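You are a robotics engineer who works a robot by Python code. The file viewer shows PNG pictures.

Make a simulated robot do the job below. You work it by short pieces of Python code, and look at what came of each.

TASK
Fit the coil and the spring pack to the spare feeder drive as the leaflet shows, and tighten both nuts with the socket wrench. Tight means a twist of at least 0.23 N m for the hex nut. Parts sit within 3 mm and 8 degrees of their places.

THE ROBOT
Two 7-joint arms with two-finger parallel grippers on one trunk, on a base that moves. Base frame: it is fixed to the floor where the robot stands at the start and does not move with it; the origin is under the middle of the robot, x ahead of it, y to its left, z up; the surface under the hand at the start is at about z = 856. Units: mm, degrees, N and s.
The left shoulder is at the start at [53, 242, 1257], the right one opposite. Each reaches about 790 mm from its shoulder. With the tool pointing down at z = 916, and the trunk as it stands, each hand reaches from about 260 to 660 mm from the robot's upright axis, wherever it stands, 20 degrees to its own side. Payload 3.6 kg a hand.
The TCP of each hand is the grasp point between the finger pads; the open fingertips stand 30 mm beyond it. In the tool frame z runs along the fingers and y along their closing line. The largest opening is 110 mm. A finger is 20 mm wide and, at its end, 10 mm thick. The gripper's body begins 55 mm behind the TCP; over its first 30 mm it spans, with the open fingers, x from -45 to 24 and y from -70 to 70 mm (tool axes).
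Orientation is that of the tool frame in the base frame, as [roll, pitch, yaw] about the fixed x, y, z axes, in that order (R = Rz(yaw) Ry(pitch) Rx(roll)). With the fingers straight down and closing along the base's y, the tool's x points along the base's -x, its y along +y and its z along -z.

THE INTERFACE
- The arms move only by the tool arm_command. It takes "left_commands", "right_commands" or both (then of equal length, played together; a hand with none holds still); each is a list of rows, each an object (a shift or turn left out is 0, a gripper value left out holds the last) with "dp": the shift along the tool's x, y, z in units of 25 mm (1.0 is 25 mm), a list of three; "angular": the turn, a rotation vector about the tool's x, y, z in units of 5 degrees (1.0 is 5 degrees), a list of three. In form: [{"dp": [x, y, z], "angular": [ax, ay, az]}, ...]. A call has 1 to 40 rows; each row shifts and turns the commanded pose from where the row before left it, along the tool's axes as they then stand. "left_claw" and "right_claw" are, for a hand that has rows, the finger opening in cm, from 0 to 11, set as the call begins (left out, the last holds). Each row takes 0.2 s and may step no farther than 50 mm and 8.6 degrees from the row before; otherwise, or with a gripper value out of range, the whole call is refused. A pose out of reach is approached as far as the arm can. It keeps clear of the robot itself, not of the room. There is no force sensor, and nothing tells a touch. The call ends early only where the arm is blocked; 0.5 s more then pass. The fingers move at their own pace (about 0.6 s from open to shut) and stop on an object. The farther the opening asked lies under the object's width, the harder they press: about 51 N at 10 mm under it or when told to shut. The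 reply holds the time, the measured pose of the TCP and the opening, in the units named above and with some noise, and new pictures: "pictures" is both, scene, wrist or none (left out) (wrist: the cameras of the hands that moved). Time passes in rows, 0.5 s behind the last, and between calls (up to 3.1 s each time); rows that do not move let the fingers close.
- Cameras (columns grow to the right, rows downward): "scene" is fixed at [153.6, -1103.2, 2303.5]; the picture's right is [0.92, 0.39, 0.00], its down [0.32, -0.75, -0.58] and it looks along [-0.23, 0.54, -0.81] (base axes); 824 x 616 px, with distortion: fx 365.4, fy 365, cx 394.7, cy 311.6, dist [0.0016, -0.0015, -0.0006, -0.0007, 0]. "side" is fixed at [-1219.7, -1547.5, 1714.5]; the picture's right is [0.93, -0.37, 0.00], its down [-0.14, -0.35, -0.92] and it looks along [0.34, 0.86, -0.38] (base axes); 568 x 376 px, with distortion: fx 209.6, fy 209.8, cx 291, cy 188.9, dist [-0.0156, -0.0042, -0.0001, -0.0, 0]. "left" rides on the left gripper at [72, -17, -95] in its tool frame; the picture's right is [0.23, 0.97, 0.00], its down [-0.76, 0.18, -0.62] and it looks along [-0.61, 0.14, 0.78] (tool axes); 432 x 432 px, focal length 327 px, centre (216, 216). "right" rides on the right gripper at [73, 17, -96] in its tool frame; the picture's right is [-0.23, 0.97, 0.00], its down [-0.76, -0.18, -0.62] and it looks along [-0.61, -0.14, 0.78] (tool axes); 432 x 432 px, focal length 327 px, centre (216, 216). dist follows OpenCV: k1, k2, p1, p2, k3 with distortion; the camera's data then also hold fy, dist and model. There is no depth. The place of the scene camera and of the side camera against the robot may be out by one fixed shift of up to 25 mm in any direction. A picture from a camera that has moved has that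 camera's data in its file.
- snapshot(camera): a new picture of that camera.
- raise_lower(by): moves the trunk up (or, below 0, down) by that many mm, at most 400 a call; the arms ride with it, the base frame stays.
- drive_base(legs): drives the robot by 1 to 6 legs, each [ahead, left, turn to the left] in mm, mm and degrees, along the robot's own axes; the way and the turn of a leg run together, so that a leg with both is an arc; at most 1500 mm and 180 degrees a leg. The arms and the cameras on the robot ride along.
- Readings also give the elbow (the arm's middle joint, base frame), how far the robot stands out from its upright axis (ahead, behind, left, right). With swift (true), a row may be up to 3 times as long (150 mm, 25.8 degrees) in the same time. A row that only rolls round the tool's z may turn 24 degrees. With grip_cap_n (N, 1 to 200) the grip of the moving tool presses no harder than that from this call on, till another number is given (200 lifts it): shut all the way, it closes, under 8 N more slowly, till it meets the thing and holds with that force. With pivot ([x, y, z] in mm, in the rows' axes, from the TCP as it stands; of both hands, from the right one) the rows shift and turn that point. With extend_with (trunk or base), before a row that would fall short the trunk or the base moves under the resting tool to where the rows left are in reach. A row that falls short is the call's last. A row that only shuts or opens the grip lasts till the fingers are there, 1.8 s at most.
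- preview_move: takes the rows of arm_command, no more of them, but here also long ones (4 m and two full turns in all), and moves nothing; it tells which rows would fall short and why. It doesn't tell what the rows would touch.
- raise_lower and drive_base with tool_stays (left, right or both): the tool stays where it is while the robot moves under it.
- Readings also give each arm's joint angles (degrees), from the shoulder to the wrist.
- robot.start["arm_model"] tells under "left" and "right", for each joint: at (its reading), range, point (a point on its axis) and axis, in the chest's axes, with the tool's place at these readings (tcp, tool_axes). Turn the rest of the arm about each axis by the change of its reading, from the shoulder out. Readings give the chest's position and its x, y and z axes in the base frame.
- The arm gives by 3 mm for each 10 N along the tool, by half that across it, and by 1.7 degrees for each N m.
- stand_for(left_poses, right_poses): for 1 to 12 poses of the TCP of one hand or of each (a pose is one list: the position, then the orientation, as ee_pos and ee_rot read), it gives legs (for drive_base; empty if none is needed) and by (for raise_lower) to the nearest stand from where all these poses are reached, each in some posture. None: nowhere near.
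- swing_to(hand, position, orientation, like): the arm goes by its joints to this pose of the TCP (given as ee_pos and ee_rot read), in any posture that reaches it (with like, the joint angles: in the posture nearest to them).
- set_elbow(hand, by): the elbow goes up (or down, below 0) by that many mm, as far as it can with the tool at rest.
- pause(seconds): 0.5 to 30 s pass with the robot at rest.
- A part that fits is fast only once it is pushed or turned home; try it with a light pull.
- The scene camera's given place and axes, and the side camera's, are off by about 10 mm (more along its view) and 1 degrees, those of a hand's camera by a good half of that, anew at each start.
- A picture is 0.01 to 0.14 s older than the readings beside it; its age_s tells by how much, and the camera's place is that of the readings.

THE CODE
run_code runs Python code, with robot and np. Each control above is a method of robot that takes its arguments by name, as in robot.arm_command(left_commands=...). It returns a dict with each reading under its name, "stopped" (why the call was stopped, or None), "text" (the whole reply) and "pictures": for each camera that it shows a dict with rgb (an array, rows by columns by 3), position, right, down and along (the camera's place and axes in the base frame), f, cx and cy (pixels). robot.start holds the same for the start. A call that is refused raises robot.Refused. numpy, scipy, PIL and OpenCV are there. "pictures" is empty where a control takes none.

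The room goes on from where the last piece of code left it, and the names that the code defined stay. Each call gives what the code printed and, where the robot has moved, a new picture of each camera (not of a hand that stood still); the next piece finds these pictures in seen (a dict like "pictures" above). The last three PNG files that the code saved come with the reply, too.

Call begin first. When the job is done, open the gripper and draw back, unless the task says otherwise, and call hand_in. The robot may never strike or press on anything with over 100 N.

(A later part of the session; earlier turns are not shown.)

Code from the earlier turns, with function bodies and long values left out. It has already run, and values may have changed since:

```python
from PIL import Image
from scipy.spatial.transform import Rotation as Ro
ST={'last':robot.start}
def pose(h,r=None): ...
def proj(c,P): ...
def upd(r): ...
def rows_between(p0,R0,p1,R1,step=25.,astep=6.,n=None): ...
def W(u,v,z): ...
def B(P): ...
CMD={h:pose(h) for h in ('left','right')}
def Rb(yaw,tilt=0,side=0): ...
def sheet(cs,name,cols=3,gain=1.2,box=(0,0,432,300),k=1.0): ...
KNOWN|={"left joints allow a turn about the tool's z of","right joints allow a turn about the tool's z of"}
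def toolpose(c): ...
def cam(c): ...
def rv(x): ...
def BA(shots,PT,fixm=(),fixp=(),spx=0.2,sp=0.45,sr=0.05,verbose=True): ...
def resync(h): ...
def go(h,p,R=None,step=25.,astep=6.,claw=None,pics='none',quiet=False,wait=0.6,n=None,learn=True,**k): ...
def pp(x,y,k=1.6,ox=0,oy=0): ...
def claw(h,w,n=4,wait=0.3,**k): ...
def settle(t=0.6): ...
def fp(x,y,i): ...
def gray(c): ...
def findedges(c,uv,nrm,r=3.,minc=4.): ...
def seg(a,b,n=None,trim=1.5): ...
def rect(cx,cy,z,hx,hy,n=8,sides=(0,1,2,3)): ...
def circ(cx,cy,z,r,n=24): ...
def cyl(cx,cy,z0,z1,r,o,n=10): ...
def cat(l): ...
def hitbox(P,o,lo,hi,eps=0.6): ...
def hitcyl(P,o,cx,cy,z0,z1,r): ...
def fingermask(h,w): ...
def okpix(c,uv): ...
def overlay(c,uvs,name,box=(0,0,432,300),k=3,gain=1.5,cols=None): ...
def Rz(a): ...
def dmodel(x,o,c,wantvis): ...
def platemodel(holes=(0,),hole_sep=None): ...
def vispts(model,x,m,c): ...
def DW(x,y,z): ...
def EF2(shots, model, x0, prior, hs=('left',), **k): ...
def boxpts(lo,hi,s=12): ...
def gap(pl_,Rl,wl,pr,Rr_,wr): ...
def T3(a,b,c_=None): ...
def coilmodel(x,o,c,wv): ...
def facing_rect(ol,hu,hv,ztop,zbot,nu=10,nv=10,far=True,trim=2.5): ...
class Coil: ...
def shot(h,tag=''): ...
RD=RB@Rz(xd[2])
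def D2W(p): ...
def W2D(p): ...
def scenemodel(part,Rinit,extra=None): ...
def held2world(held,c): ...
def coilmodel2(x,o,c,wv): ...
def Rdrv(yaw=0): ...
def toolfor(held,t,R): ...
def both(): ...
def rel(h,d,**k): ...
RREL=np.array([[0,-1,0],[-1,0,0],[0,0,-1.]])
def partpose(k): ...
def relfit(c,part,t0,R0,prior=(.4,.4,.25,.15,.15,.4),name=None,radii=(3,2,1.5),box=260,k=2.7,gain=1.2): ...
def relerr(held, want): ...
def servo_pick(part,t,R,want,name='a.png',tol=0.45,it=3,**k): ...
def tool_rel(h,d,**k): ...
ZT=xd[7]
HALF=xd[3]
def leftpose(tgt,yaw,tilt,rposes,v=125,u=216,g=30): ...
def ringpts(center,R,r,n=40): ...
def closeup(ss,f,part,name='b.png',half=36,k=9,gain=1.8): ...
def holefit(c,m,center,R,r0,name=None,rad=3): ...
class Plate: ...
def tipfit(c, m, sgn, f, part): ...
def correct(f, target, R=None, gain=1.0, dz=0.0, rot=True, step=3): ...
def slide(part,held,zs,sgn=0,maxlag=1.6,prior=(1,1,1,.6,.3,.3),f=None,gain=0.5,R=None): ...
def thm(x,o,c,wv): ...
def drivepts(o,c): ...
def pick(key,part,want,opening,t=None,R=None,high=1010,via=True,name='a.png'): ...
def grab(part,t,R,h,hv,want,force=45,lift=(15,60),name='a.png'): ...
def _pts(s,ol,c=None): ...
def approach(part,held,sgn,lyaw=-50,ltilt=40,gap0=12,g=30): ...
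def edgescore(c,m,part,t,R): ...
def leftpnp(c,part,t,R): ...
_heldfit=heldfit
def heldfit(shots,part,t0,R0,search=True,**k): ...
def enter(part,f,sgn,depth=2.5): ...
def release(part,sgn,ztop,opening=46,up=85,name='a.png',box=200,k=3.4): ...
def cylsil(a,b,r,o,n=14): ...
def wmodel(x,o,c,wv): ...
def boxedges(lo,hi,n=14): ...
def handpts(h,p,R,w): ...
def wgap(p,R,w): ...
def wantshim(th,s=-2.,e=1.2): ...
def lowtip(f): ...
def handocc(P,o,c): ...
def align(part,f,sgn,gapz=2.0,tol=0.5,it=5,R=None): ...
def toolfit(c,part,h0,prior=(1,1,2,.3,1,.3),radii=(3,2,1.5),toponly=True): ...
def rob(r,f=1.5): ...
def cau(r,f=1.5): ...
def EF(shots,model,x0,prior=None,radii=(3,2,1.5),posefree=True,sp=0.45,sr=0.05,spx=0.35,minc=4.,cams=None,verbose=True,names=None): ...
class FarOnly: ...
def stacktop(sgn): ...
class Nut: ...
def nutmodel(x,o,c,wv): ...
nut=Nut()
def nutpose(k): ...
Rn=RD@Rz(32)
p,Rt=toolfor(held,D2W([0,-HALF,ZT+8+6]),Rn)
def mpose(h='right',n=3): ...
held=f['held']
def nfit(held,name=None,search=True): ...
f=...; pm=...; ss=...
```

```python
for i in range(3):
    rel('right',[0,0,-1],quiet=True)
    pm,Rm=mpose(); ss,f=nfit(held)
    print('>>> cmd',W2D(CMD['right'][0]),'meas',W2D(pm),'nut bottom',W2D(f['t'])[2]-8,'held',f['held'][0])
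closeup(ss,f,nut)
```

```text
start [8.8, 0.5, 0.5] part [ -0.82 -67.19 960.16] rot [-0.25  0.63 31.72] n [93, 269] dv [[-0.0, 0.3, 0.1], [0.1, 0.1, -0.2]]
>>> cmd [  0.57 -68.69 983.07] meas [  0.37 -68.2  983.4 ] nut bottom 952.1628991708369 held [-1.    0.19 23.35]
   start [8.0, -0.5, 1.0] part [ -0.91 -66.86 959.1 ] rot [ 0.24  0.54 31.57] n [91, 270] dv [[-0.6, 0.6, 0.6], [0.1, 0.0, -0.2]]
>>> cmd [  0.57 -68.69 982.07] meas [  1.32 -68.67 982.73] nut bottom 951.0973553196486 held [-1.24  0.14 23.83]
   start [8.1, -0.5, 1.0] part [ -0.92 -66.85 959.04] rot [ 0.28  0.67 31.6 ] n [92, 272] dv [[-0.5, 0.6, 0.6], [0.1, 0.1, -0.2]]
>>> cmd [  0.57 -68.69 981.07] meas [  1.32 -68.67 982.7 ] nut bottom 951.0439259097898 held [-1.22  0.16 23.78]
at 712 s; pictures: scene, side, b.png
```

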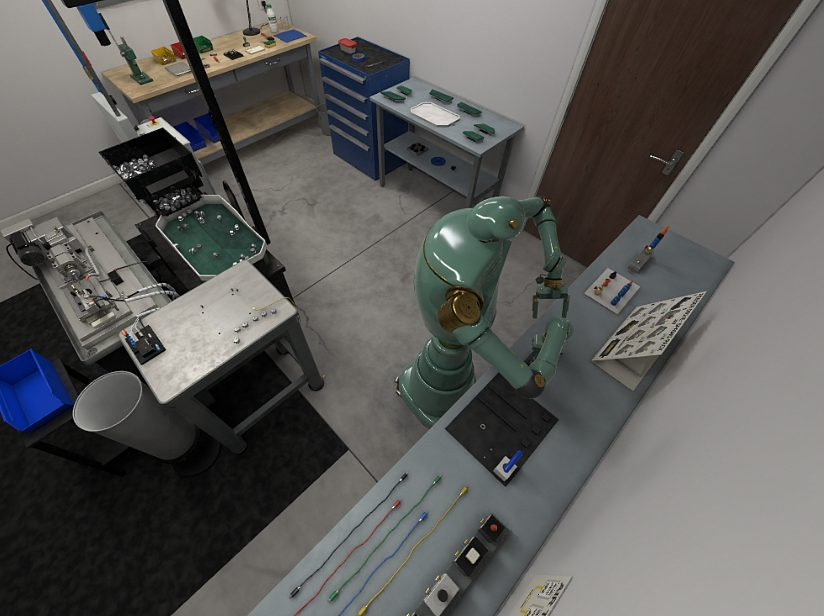

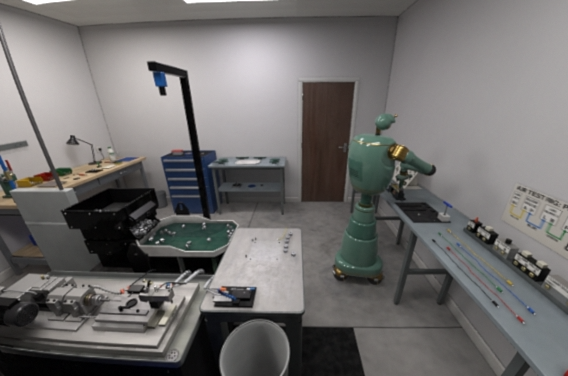

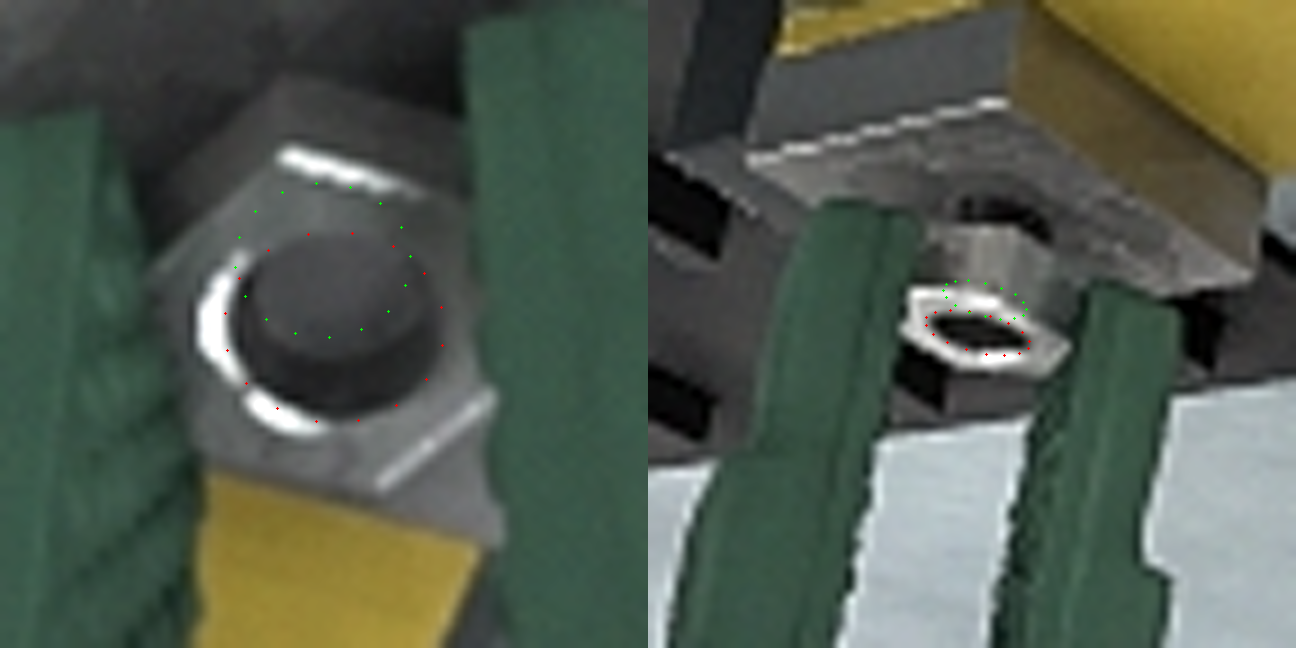

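```python
def yawof(R): 
    # bench yaw as in Rb
    R0=Rb(0); d=Ro.from_matrix(R@R0.T).as_rotvec(); return np.degrees(d[2])
p0,R0=CMD['right']; print(yawof(R0), ST['last']['right_joint angles'])
rposes=[(p0,Rz(a)@R0) for a in range(-150,181,10)]
pl_,Rl_=CMD['left']
print([int(gap(pl_,Rl_,110,a,b,30)) for a,b in rposes])
tgt=D2W([0,-HALF,950])
for yaw,tilt in [(-42,40),(-50,45),(-60,45),(-60,50),(-70,50),(-50,55)]:
    pl2,Rl2,dist,gp=leftpose(tgt,yaw,tilt,rposes,g=30)
    print(yaw,tilt,B(pl2),dist,gp)
```

```text
122.41737283724464 [64.7, 17.3, -91.9, 97.6, 94.2, -101.9, 14.5]
[45, 42, 46, 55, 70, 70, 70, 72, 73, 70, 69, 70, 74, 81, 82, 83, 85, 87, 84, 82, 82, 79, 72, 69, 69, 71, 73, 70, 69, 71, 75, 78, 68, 56]
-42 40 [ 345.27   53.66 1067.29] 310 32.37936374157099
-50 45 [ 365.51   62.93 1046.81] 290 33.97576311288351
-60 45 [ 383.73   77.47 1046.81] 290 33.29476452329894
-60 50 [ 390.8    68.78 1028.79] 270 30.310554804812213
-70 50 [ 405.56   87.46 1031.8 ] 280 39.44565946474749
-50 55 [ 376.8    53.62 1015.66] 260 31.02536933860651
at 712 s; pictures: none, as the robot has not moved
```

```python
def spinrows(p0,R0,dyaw,dz,off,step=10.,dxy=(0,0)):
    n=int(np.ceil(abs(dyaw)/step-1e-6)); c=p0+R0@off; rows=[]; p,R=p0,R0
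    for i in range(1,n+1):
        Rn_=Rz(dyaw*i/n)@R0; pn=c+RD@np.array([dxy[0]*i/n,dxy[1]*i/n,dz*i/n])-Rn_@off
        rows+=rows_between(p,R,pn,Rn_,n=1); p,R=pn,Rn_
    return rows,p,R
def spin(dyaw,dz=0.,off=None,step=8.,h='right',dxy=(0,0),wait=0.6,**k):
    off=held[0] if off is None else np.array(off,float)
    p0,R0=CMD[h]; rows,p,R=spinrows(p0,R0,dyaw,dz,off,step,dxy); ok=True
    while rows:
        r=upd(robot.arm_command(pictures='none',**{h+'_commands':rows[:40]},**k)); rows=rows[40:]
        extra=[l for l in r['text'].split('\n') if l.split(':')[0] not in KNOWN]
        if r['stopped'] or extra: ok=False; print('NOTE',r['stopped'],extra); break
    r=settle(wait); CMD[h]=(p,R); ST['ok']=ok
    pm,Rm=pose(h); er=np.degrees(Ro.from_matrix(Rm@R.T).as_rotvec())
    print('yaw cmd %.1f'%yawof(R),'axis cmd',W2D(p+R@off),'meas',W2D(pm+Rm@off),'rerr',er.round(2),'w',r[h+'_grip_width'],'q',np.round(r[h+'_joint angles']).astype(int).tolist())
    return r
held=(np.array([-1.2,0.15,23.75]),held[1])
rel('right',[0,0,0.7],quiet=True)
for i in range(3):
    spin(58)
    if not ST['ok']: break
    ss,f=nfit(held,name='a.png'); print('nut bottom',W2D(f['t'])[2]-8,'held',f['held'][0])
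closeup(ss,f,nut)
```

```text
yaw cmd -179.6 axis cmd [ -0.09 -68.08 958.01] meas [  0.58 -68.36 957.73] rerr [-0.34 -0.06 -0.03] w 16.5 q [64, 17, -91, 98, 93, -103, -43]
   start [6.4, 0.0, 1.5] part [ -1.3  -67.71 959.17] rot [-0.35  0.19 89.87] n [98, 223] dv [[-0.4, 0.7, 0.5], [0.0, 0.1, -0.1]]
nut bottom 951.1744557316238 held [-1.89  0.22 22.76]
yaw cmd -121.6 axis cmd [ -0.09 -68.08 958.01] meas [  1.13 -67.44 957.24] rerr [0.27 0.33 0.18] w 16.3 q [62, 18, -89, 98, 92, -103, -102]
   start [0.0, -2.0, -1.5] part [ -0.4  -68.19 954.03] rot [  0.24  -0.28 147.91] n [33, 205] dv [[0.1, -0.5, 0.6], [0.1, 0.0, -0.2]]
nut bottom 946.0343747163819 held [-2.69 -0.26 26.31]
yaw cmd -63.6 axis cmd [ -0.09 -68.08 958.01] meas [  1.74 -67.74 957.24] rerr [-0.12  0.1   0.18] w 16.3 q [62, 18, -89, 98, 93, -103, -161]
   start [7.8, 1.0, 1.5] part [ -0.89 -67.35 958.84] rot [   0.01   -0.54 -153.96] n [77, 253] dv [[-0.9, 0.2, -0.7], [0.2, -0.0, -0.2]]
nut bottom 950.837604893574 held [ 0.07  0.24 21.96]
at 721 s; pictures: scene, right, side, a.png, b.png
```

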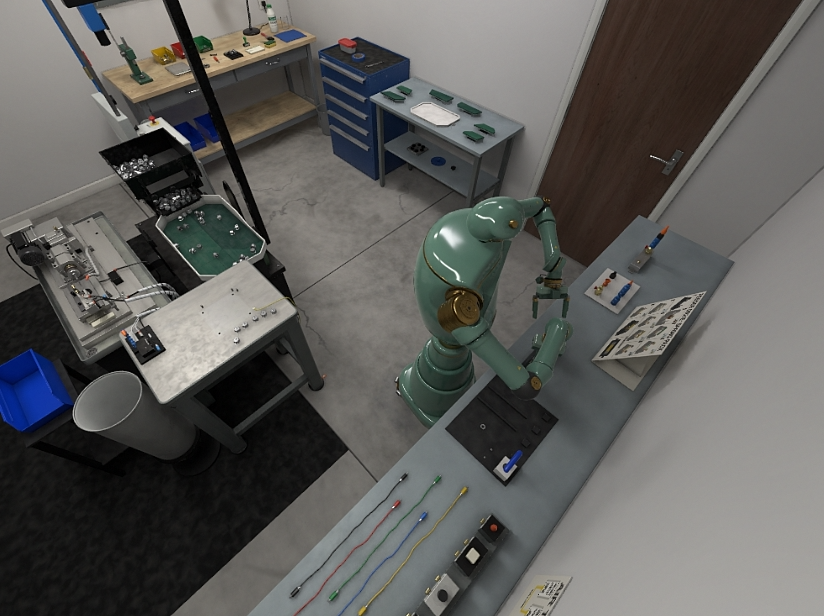

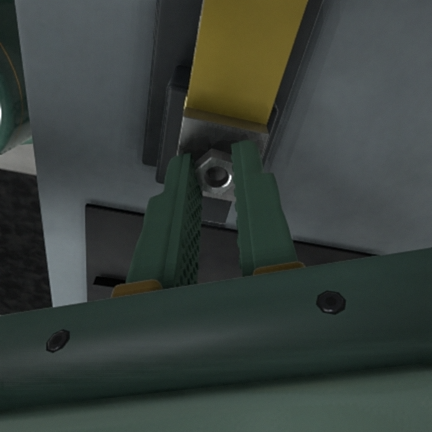

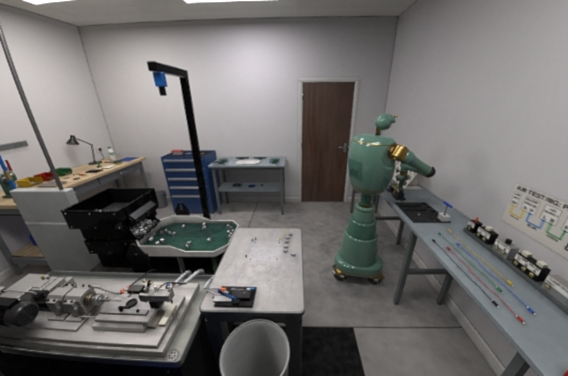

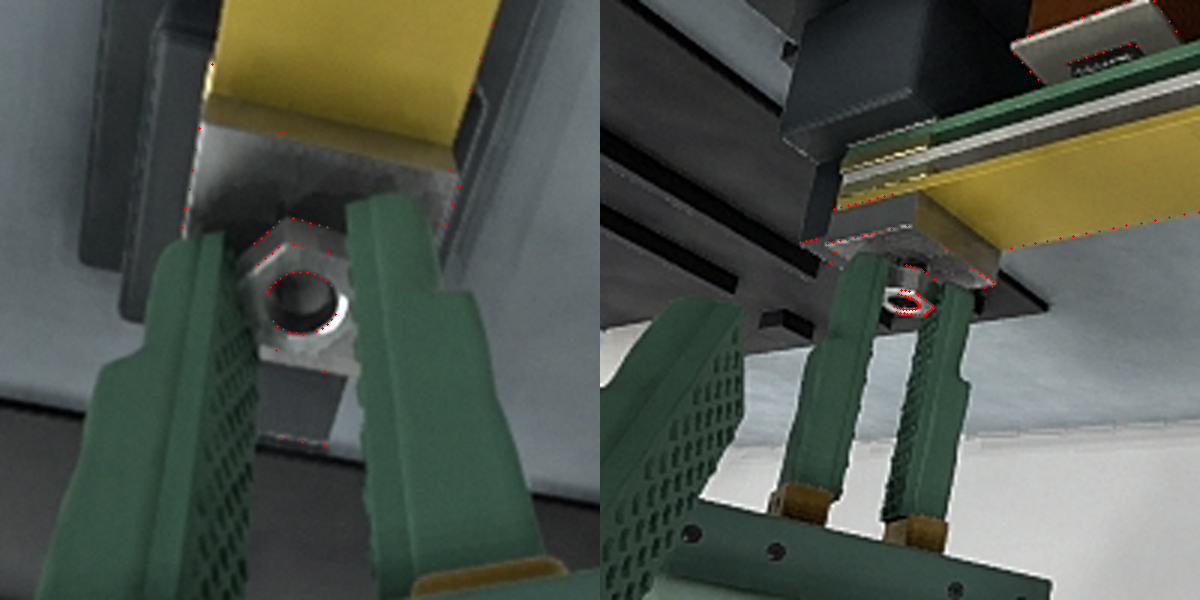

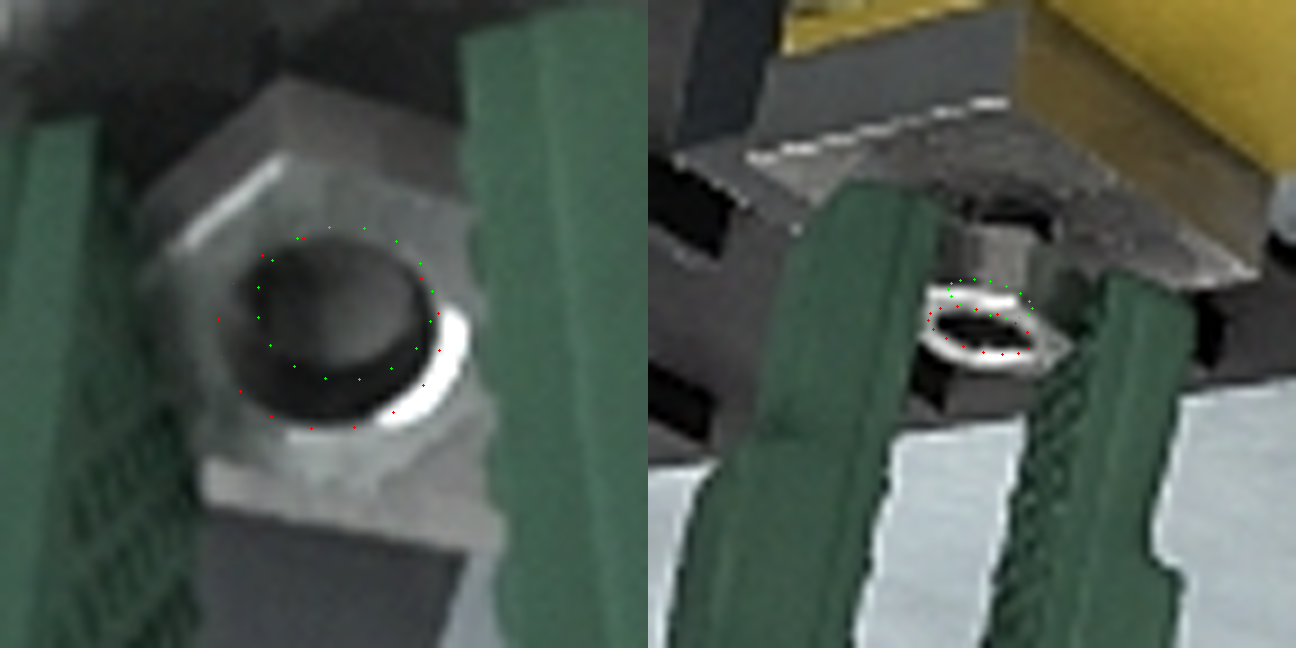

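```python
L0=ss[1]
def lcrop(cs,P=None,name='c.png',half=24,k=10,gain=1.8,m=None):
    P=D2W([0,-HALF,954]) if P is None else P
    ims=[]
    for c in cs:
        u,v=proj(m or LM,P); x0=int(round(u-half)); y0=int(round(v-half))
        im=np.clip(c['rgb'][y0:y0+2*half,x0:x0+2*half].astype(float)*gain,0,255).astype(np.uint8)
        ims.append(np.array(Image.fromarray(im).resize((2*half*k,2*half*k),Image.BICUBIC)))
    Image.fromarray(np.hstack(ims)).save(name)
LM=f['cams'][1]
rel('right',[0,0,-1.3],quiet=True)
pm,Rm=pose('right'); print(W2D(pm+Rm@held[0]))
L1=shot('left')
for i in range(3):
    spin(-60,dz=-0.25)
    if not ST['ok']: break
ss,f=nfit(held,name='a.png'); print('nut bottom',W2D(f['t'])[2]-8,'held',f['held'][0])
lcrop([L0,L1,ss[1]])
```

```text
[  1.78 -67.83 957.14]
yaw cmd -123.6 axis cmd [ -0.09 -68.08 956.46] meas [  0.83 -67.93 956.94] rerr [-0.11  0.18  0.38] w 16.3 q [62, 18, -90, 98, 92, -103, -100]
yaw cmd 176.4 axis cmd [ -0.09 -68.08 956.21] meas [  0.4  -67.5  956.34] rerr [-0.08  0.05  0.18] w 16.3 q [63, 17, -90, 98, 93, -103, -40]
yaw cmd 116.4 axis cmd [ -0.09 -68.08 955.96] meas [  0.64 -66.79 956.04] rerr [-0.11  0.29  0.07] w 16.3 q [65, 17, -92, 97, 95, -102, 20]
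   start [7.6, 1.0, 1.5] part [ -0.88 -67.38 957.95] rot [ 0.35  0.4  25.8 ] n [86, 257] dv [[-0.9, 0.6, -0.1], [0.0, 0.1, -0.2]]
nut bottom 949.9492503421405 held [-0.71  0.14 23.05]
at 730 s; pictures: scene, right, side, a.png, c.png
```

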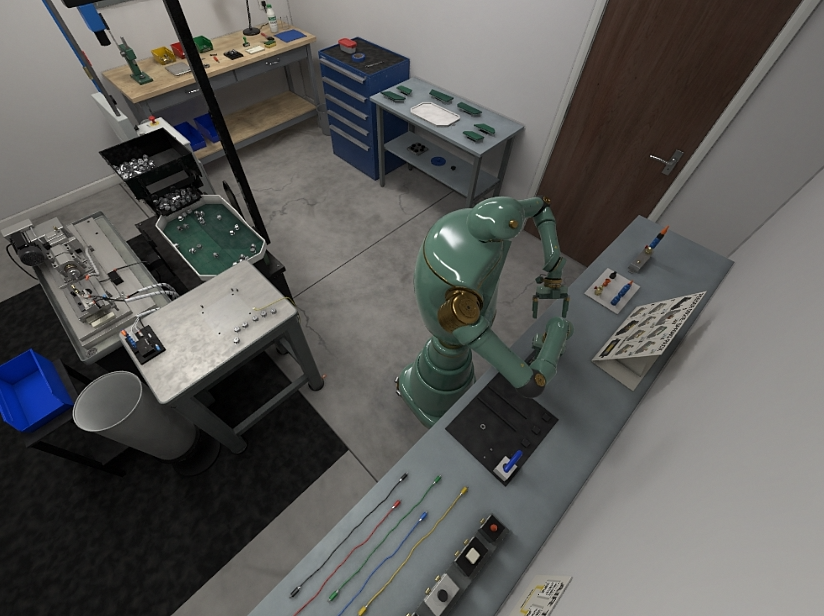

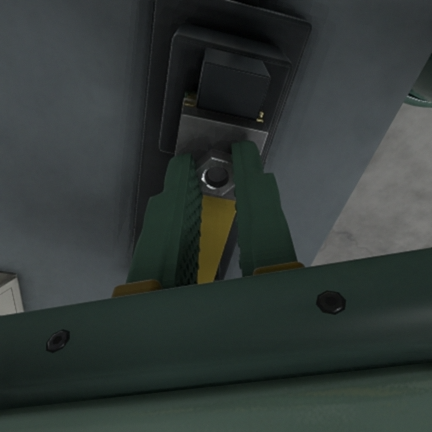

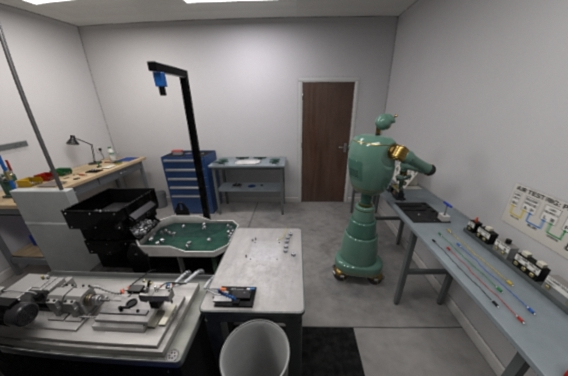

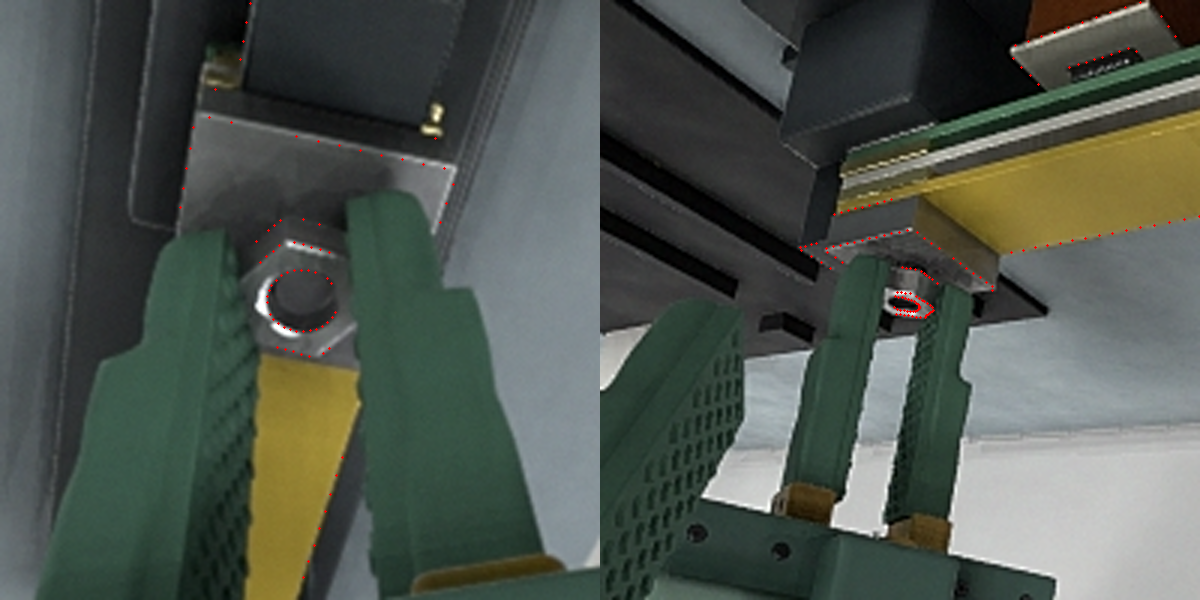

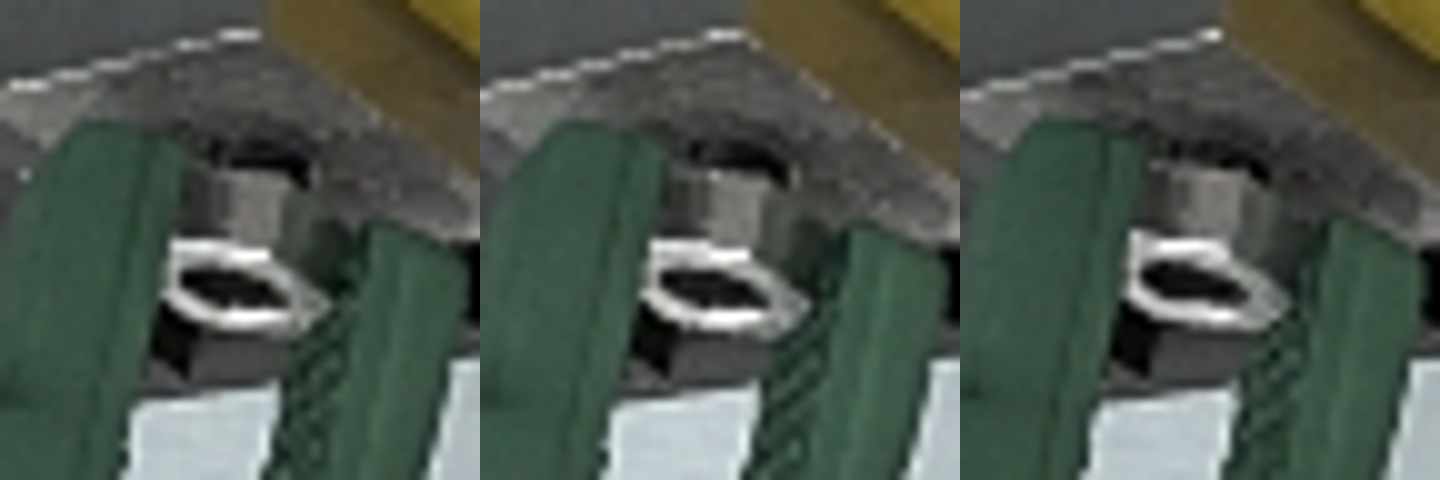

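```python
for i in range(2):
    spin(-68,dz=-68/240.)
    if not ST['ok']: break
L2=shot('left')
claw('right',30,n=4,grip_cap_n=200)
spin(300,dz=0.3,step=16)
ss=both()
t_=D2W([0,-HALF,957.5]); Rnut=CMD['right'][1]@held[1]
f=_heldfit(ss,nut,t_,Rnut,prior=(1,1,1,.5,.5,3),name='a.png'); print(f['held'][0], np.degrees(Ro.from_matrix(f['held'][1]@held[1].T).as_rotvec()))
lcrop([L1,L2,ss[1]])
```

```text
yaw cmd 48.4 axis cmd [ -0.09 -68.08 955.67] meas [  0.82 -67.07 954.73] rerr [-0.04  0.3   0.28] w 16.3 q [66, 17, -94, 96, 95, -99, 86]
yaw cmd -19.6 axis cmd [ -0.09 -68.08 955.39] meas [  1.19 -67.88 954.53] rerr [-0.02  0.28  0.08] w 16.3 q [67, 18, -95, 97, 95, -97, 154]
right width 30.0 None
yaw cmd -79.6 axis cmd [ -0.09 -68.08 955.69] meas [  1.36 -66.86 956.64] rerr [-0.11  0.03  0.08] w 30.0 q [62, 18, -89, 98, 92, -103, -144]
part [ -0.5  -66.94 957.34] rot [   0.52    0.39 -169.28] n [122, 245] dv [[-0.3, 0.4, 1.0], [-0.1, -1.5, -1.0]]
[-0.81 -0.67 24.09] [-0.13  0.34 -0.58]
at 742 s; pictures: scene, right, side, a.png, c.png
```

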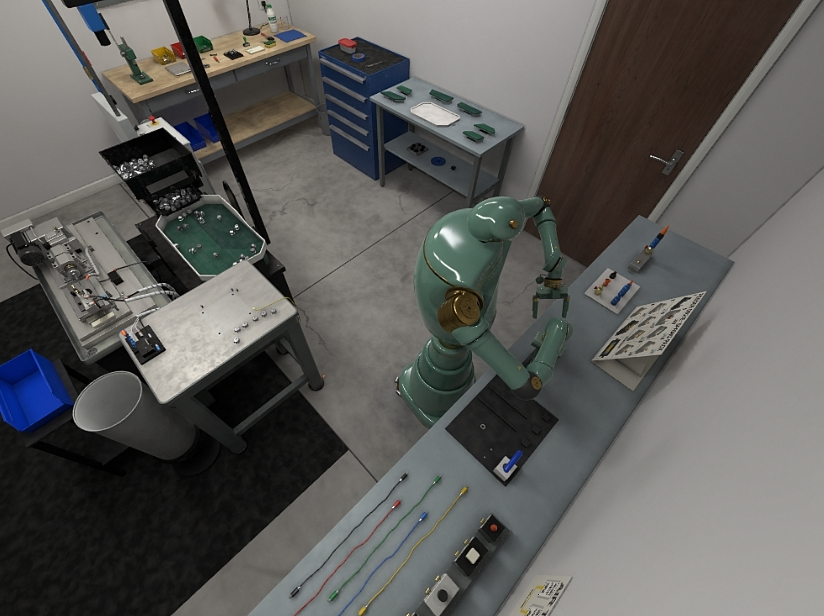

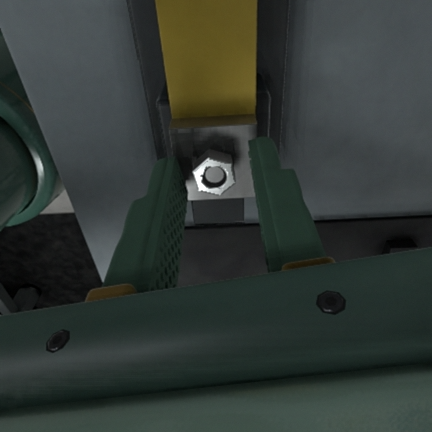

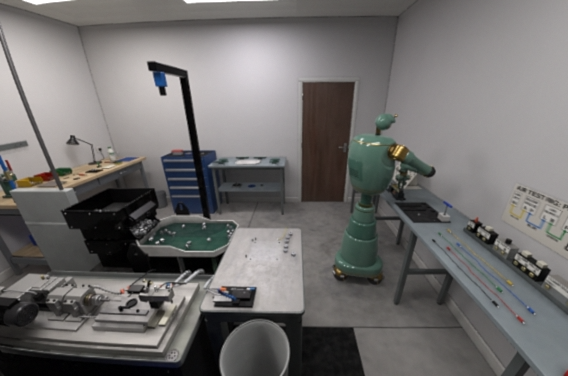

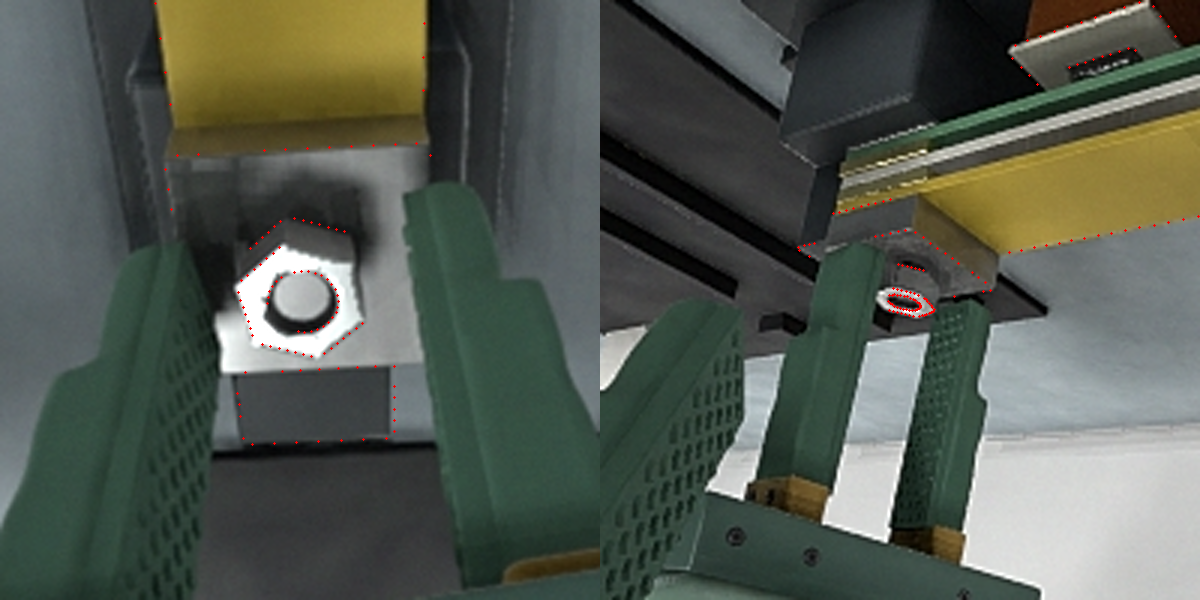

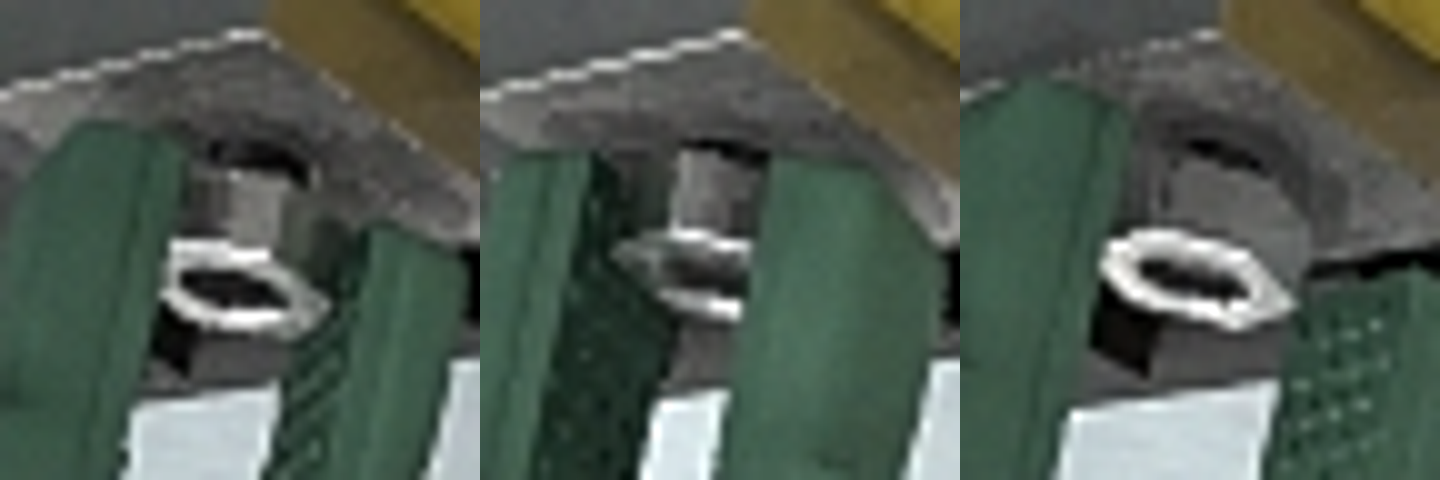

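```python
L3=ss[1]
claw('right',0,n=7,grip_cap_n=30)
for i in range(3):
    spin(-100,dz=-100/240.)
    if not ST['ok']: break
claw('right',30,n=4,grip_cap_n=200)
spin(300,dz=0.,step=16)
ss=both()
t_=D2W([-0.5,-67.2,956.2]); Rnut=CMD['right'][1]@held[1]
f=_heldfit(ss,nut,t_,Rnut,prior=(1,1,1,.5,.5,3),name='a.png'); print(f['held'][0], np.degrees(Ro.from_matrix(f['held'][1]@held[1].T).as_rotvec()))
lcrop([L1,L3,ss[1]])
```

```text
right width 16.2 None
yaw cmd -179.6 axis cmd [ -0.09 -68.08 955.27] meas [ -0.19 -67.38 954.54] rerr [-0.1   0.27 -0.12] w 16.2 q [64, 17, -91, 97, 93, -102, -44]
yaw cmd 80.4 axis cmd [ -0.09 -68.08 954.86] meas [  0.81 -67.51 955.44] rerr [0.03 0.21 0.08] w 16.2 q [66, 17, -93, 97, 95, -100, 55]
yaw cmd -19.6 axis cmd [ -0.09 -68.08 954.44] meas [  0.39 -66.75 954.73] rerr [ 0.12  0.29 -0.02] w 16.2 q [67, 18, -95, 97, 94, -96, 154]
right width 30.2 None
yaw cmd -79.6 axis cmd [ -0.09 -68.08 954.44] meas [  1.64 -67.69 956.94] rerr [-0.28  0.17  0.28] w 30.2 q [62, 18, -88, 98, 92, -104, -145]
part [ -0.41 -66.82 956.03] rot [   0.42    0.31 -169.08] n [119, 260] dv [[-0.4, 1.6, 2.0], [0.4, -1.3, -0.9]]
[-1.55 -0.64 26.39] [-0.16  0.47 -0.62]
at 762 s; pictures: scene, side, a.png, c.png
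```

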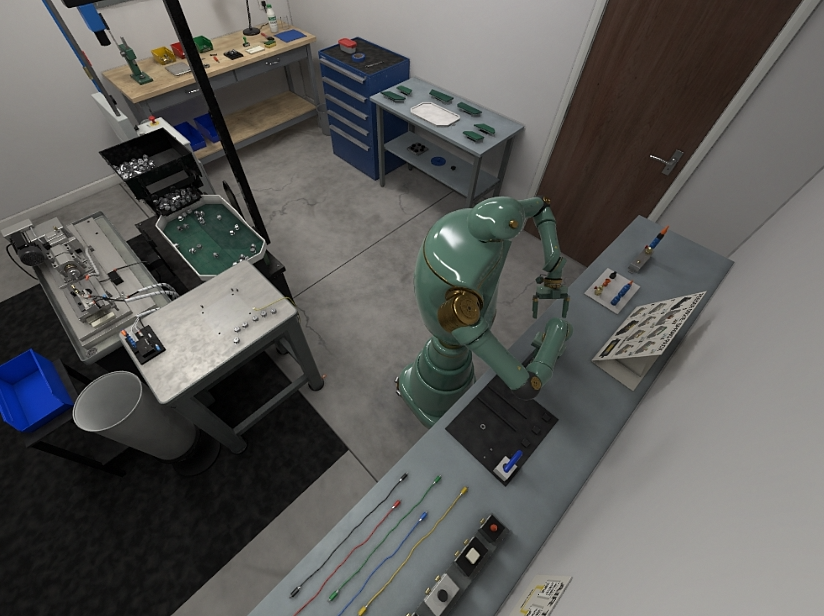

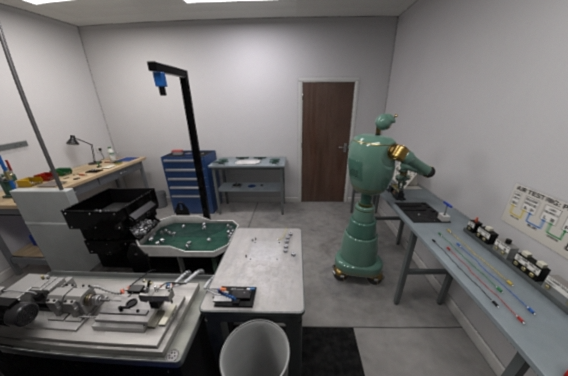

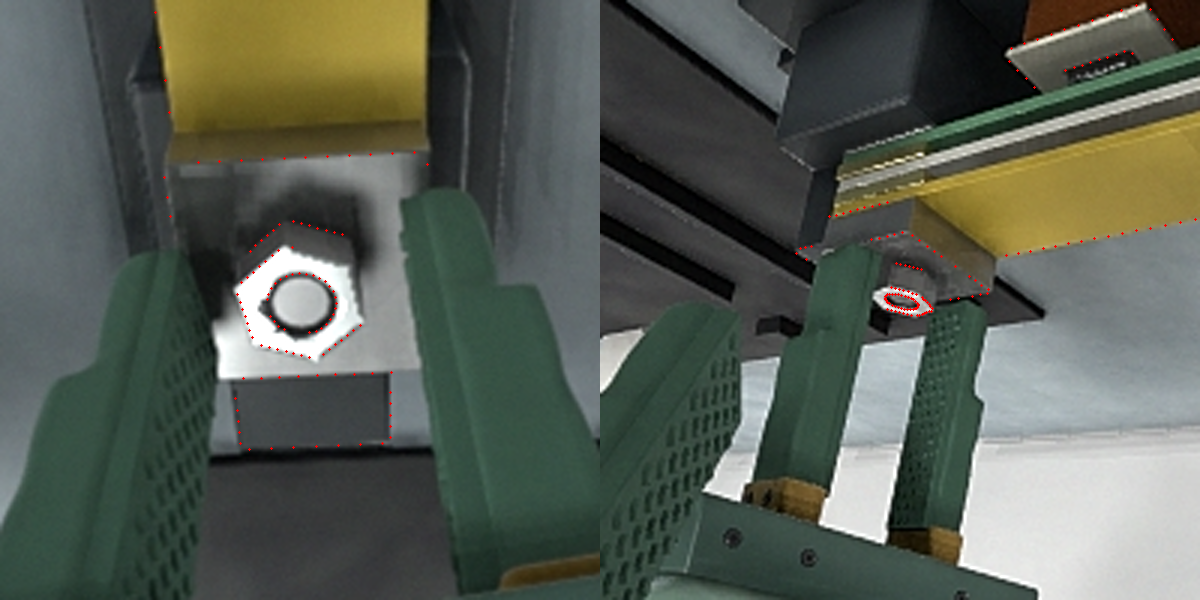

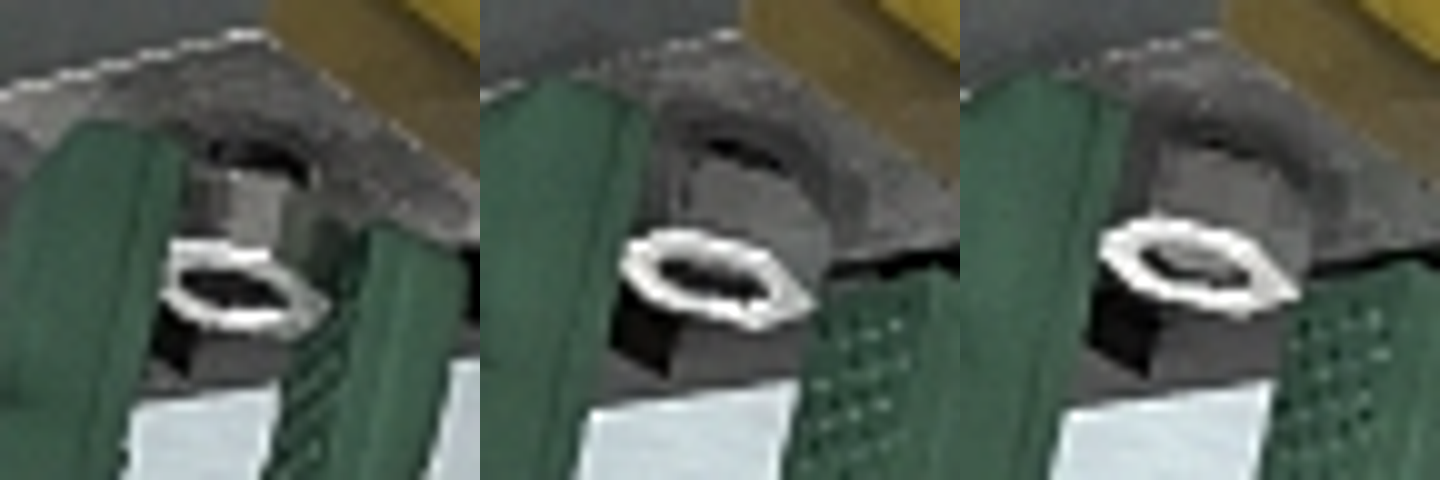

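```python
L4=ss[1]
rel('right',[0,0,-1.0],quiet=True); pm,Rm=pose('right'); print(W2D(pm+Rm@held[0]))
claw('right',0,n=7,grip_cap_n=30)
for i in range(2):
    spin(-80,dz=-80/240.)
    if not ST['ok']: break
claw('right',32,n=4,grip_cap_n=200)
ss=both()
t_=D2W([-0.5,-67.2,955.4]); Rnut=CMD['right'][1]@held[1]
f=_heldfit(ss,nut,t_,Rnut,prior=(1,1,1,.5,.5,3),name='a.png'); print(f['held'][0], np.degrees(Ro.from_matrix(f['held'][1]@held[1].T).as_rotvec()))
lcrop([L3,L4,ss[1]])
```

```text
[  1.61 -68.67 954.54]
right width 16.3 None
yaw cmd -159.6 axis cmd [ -0.09 -68.08 953.11] meas [ -0.08 -68.06 954.44] rerr [0.02 0.21 0.18] w 16.3 q [62, 17, -90, 97, 92, -103, -64]
yaw cmd 120.4 axis cmd [ -0.09 -68.08 952.77] meas [ -0.63 -67.02 954.34] rerr [-0.13  0.28  0.17] w 16.3 q [65, 17, -92, 97, 94, -102, 16]
right width 32.3 None
part [ -0.95 -66.88 955.74] rot [-0.03  0.03 30.6 ] n [109, 260] dv [[-0.8, -0.0, 0.6], [-0.1, -1.1, -0.6]]
[-1.89  0.89 23.71] [ 0.49 -0.05 -0.48]
at 773 s; pictures: scene, right, side, a.png, c.png
```

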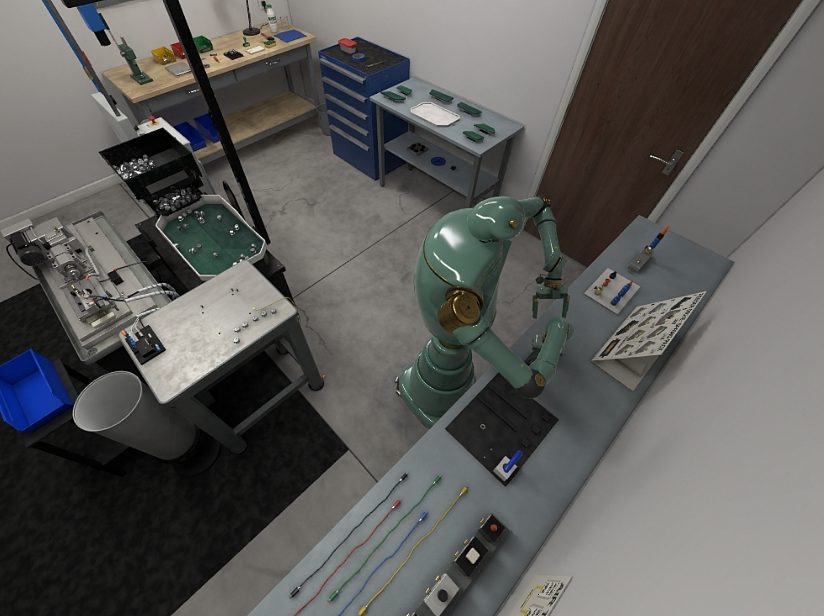

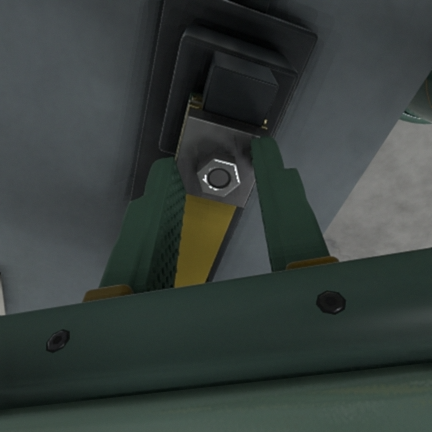

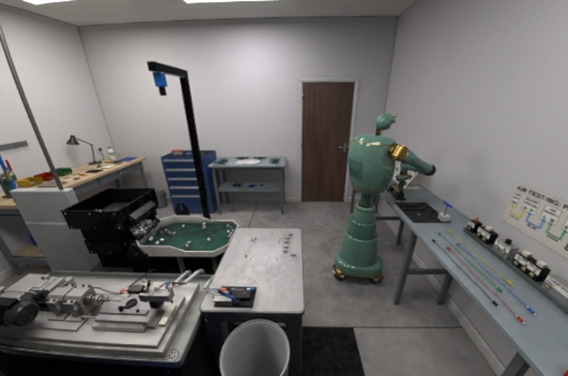

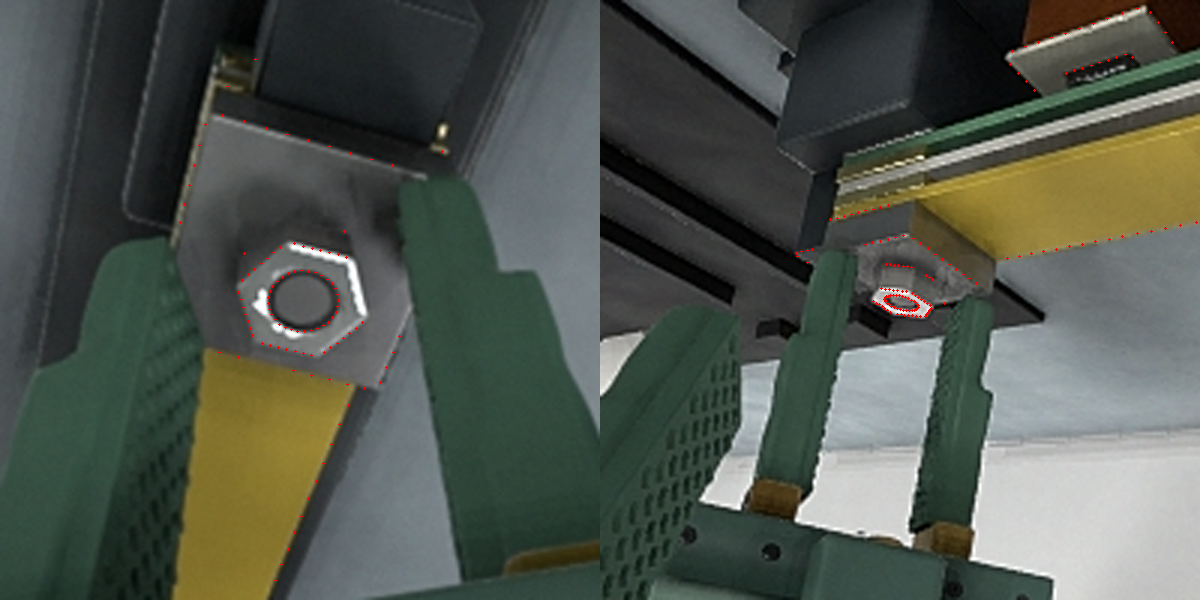

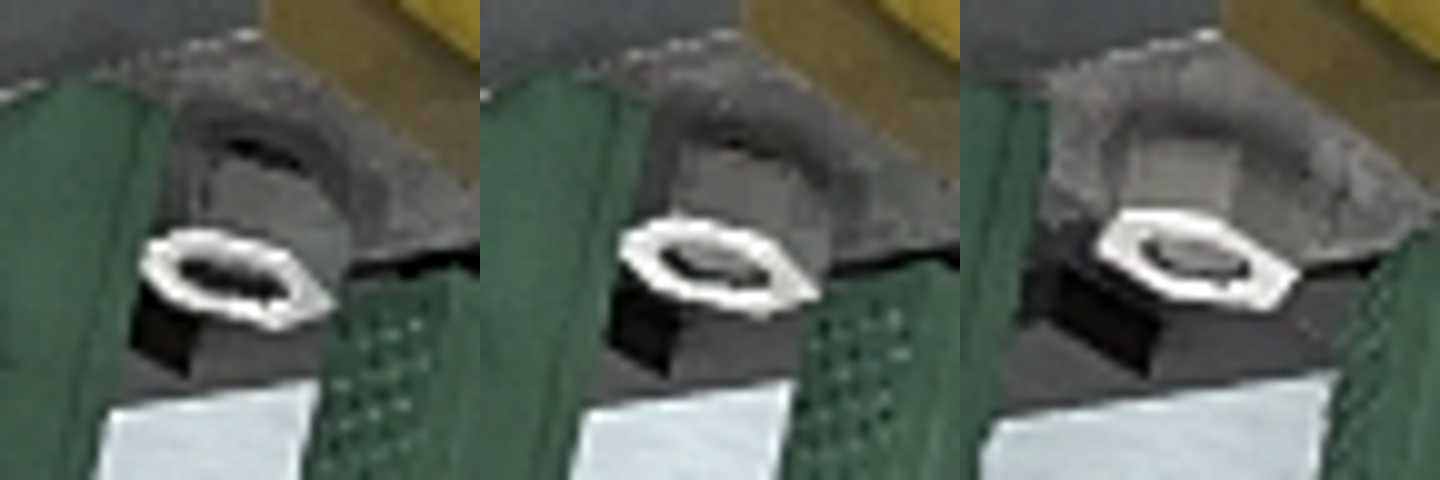

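```python
fA=f
rel('right',[0,0,15],step=5,quiet=True); rel('right',[0,0,25],step=15,learn=True)
nut.useb=False
t,R=nutpose('n2'); want=(np.array([0,0,23.8]),RREL.T.copy())
p,Rt=toolfor(want,t,R); print(B(p),yawof(Rt))
go('right',W(460,-200,1010),Rt,step=25)
go('right',W(468,-330,975),Rt,step=25)
t,R,h,hv=pick(None,nut,want,27,t=t,R=R,high=950)
```

```text
right B [ 460.5   -35.05 1018.3 ] err [ 2.23 -0.31  1.76] rerr [-0.23  0.21  0.17] w 32.3 q [69, 18, -91, 101, 100, -106, 20]
[ 468.8  -385.54  887.19] 67.95381301774289
right B [ 462.04 -198.88 1010.3 ] err [2.04 1.12 0.3 ] rerr [0.07 0.19 0.45] w 32.3 q [66, 49, -94, 127, 92, -98, 65]
right B [ 469.14 -328.73  977.3 ] err [1.14 1.27 2.3 ] rerr [0.11 0.28 0.05] w 32.3 q [56, 73, -94, 130, 79, -82, 42]
right B [ 468.43 -384.65  951.9 ] err [-0.36  0.89  1.9 ] rerr [0.11 0.28 0.05] w 27.1 q [51, 80, -95, 127, 73, -70, 31]
right B [ 469.36 -384.79  907.8 ] err [0.57 0.74 0.61] rerr [0.11 0.28 0.05] w 27.1 q [47, 75, -96, 120, 67, -64, 30]
  in tool [ 1.41 -0.59 44.1 ] need [ 1.44 -0.38  0.3 ] [ 0.28 -0.05  0.04] n 67
  in tool [-0.05  0.13 44.15] need [0.05 0.35 0.35] [ 0.29 -0.13  0.04] n 67
at 786 s; pictures: scene, right, side, a.png
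```

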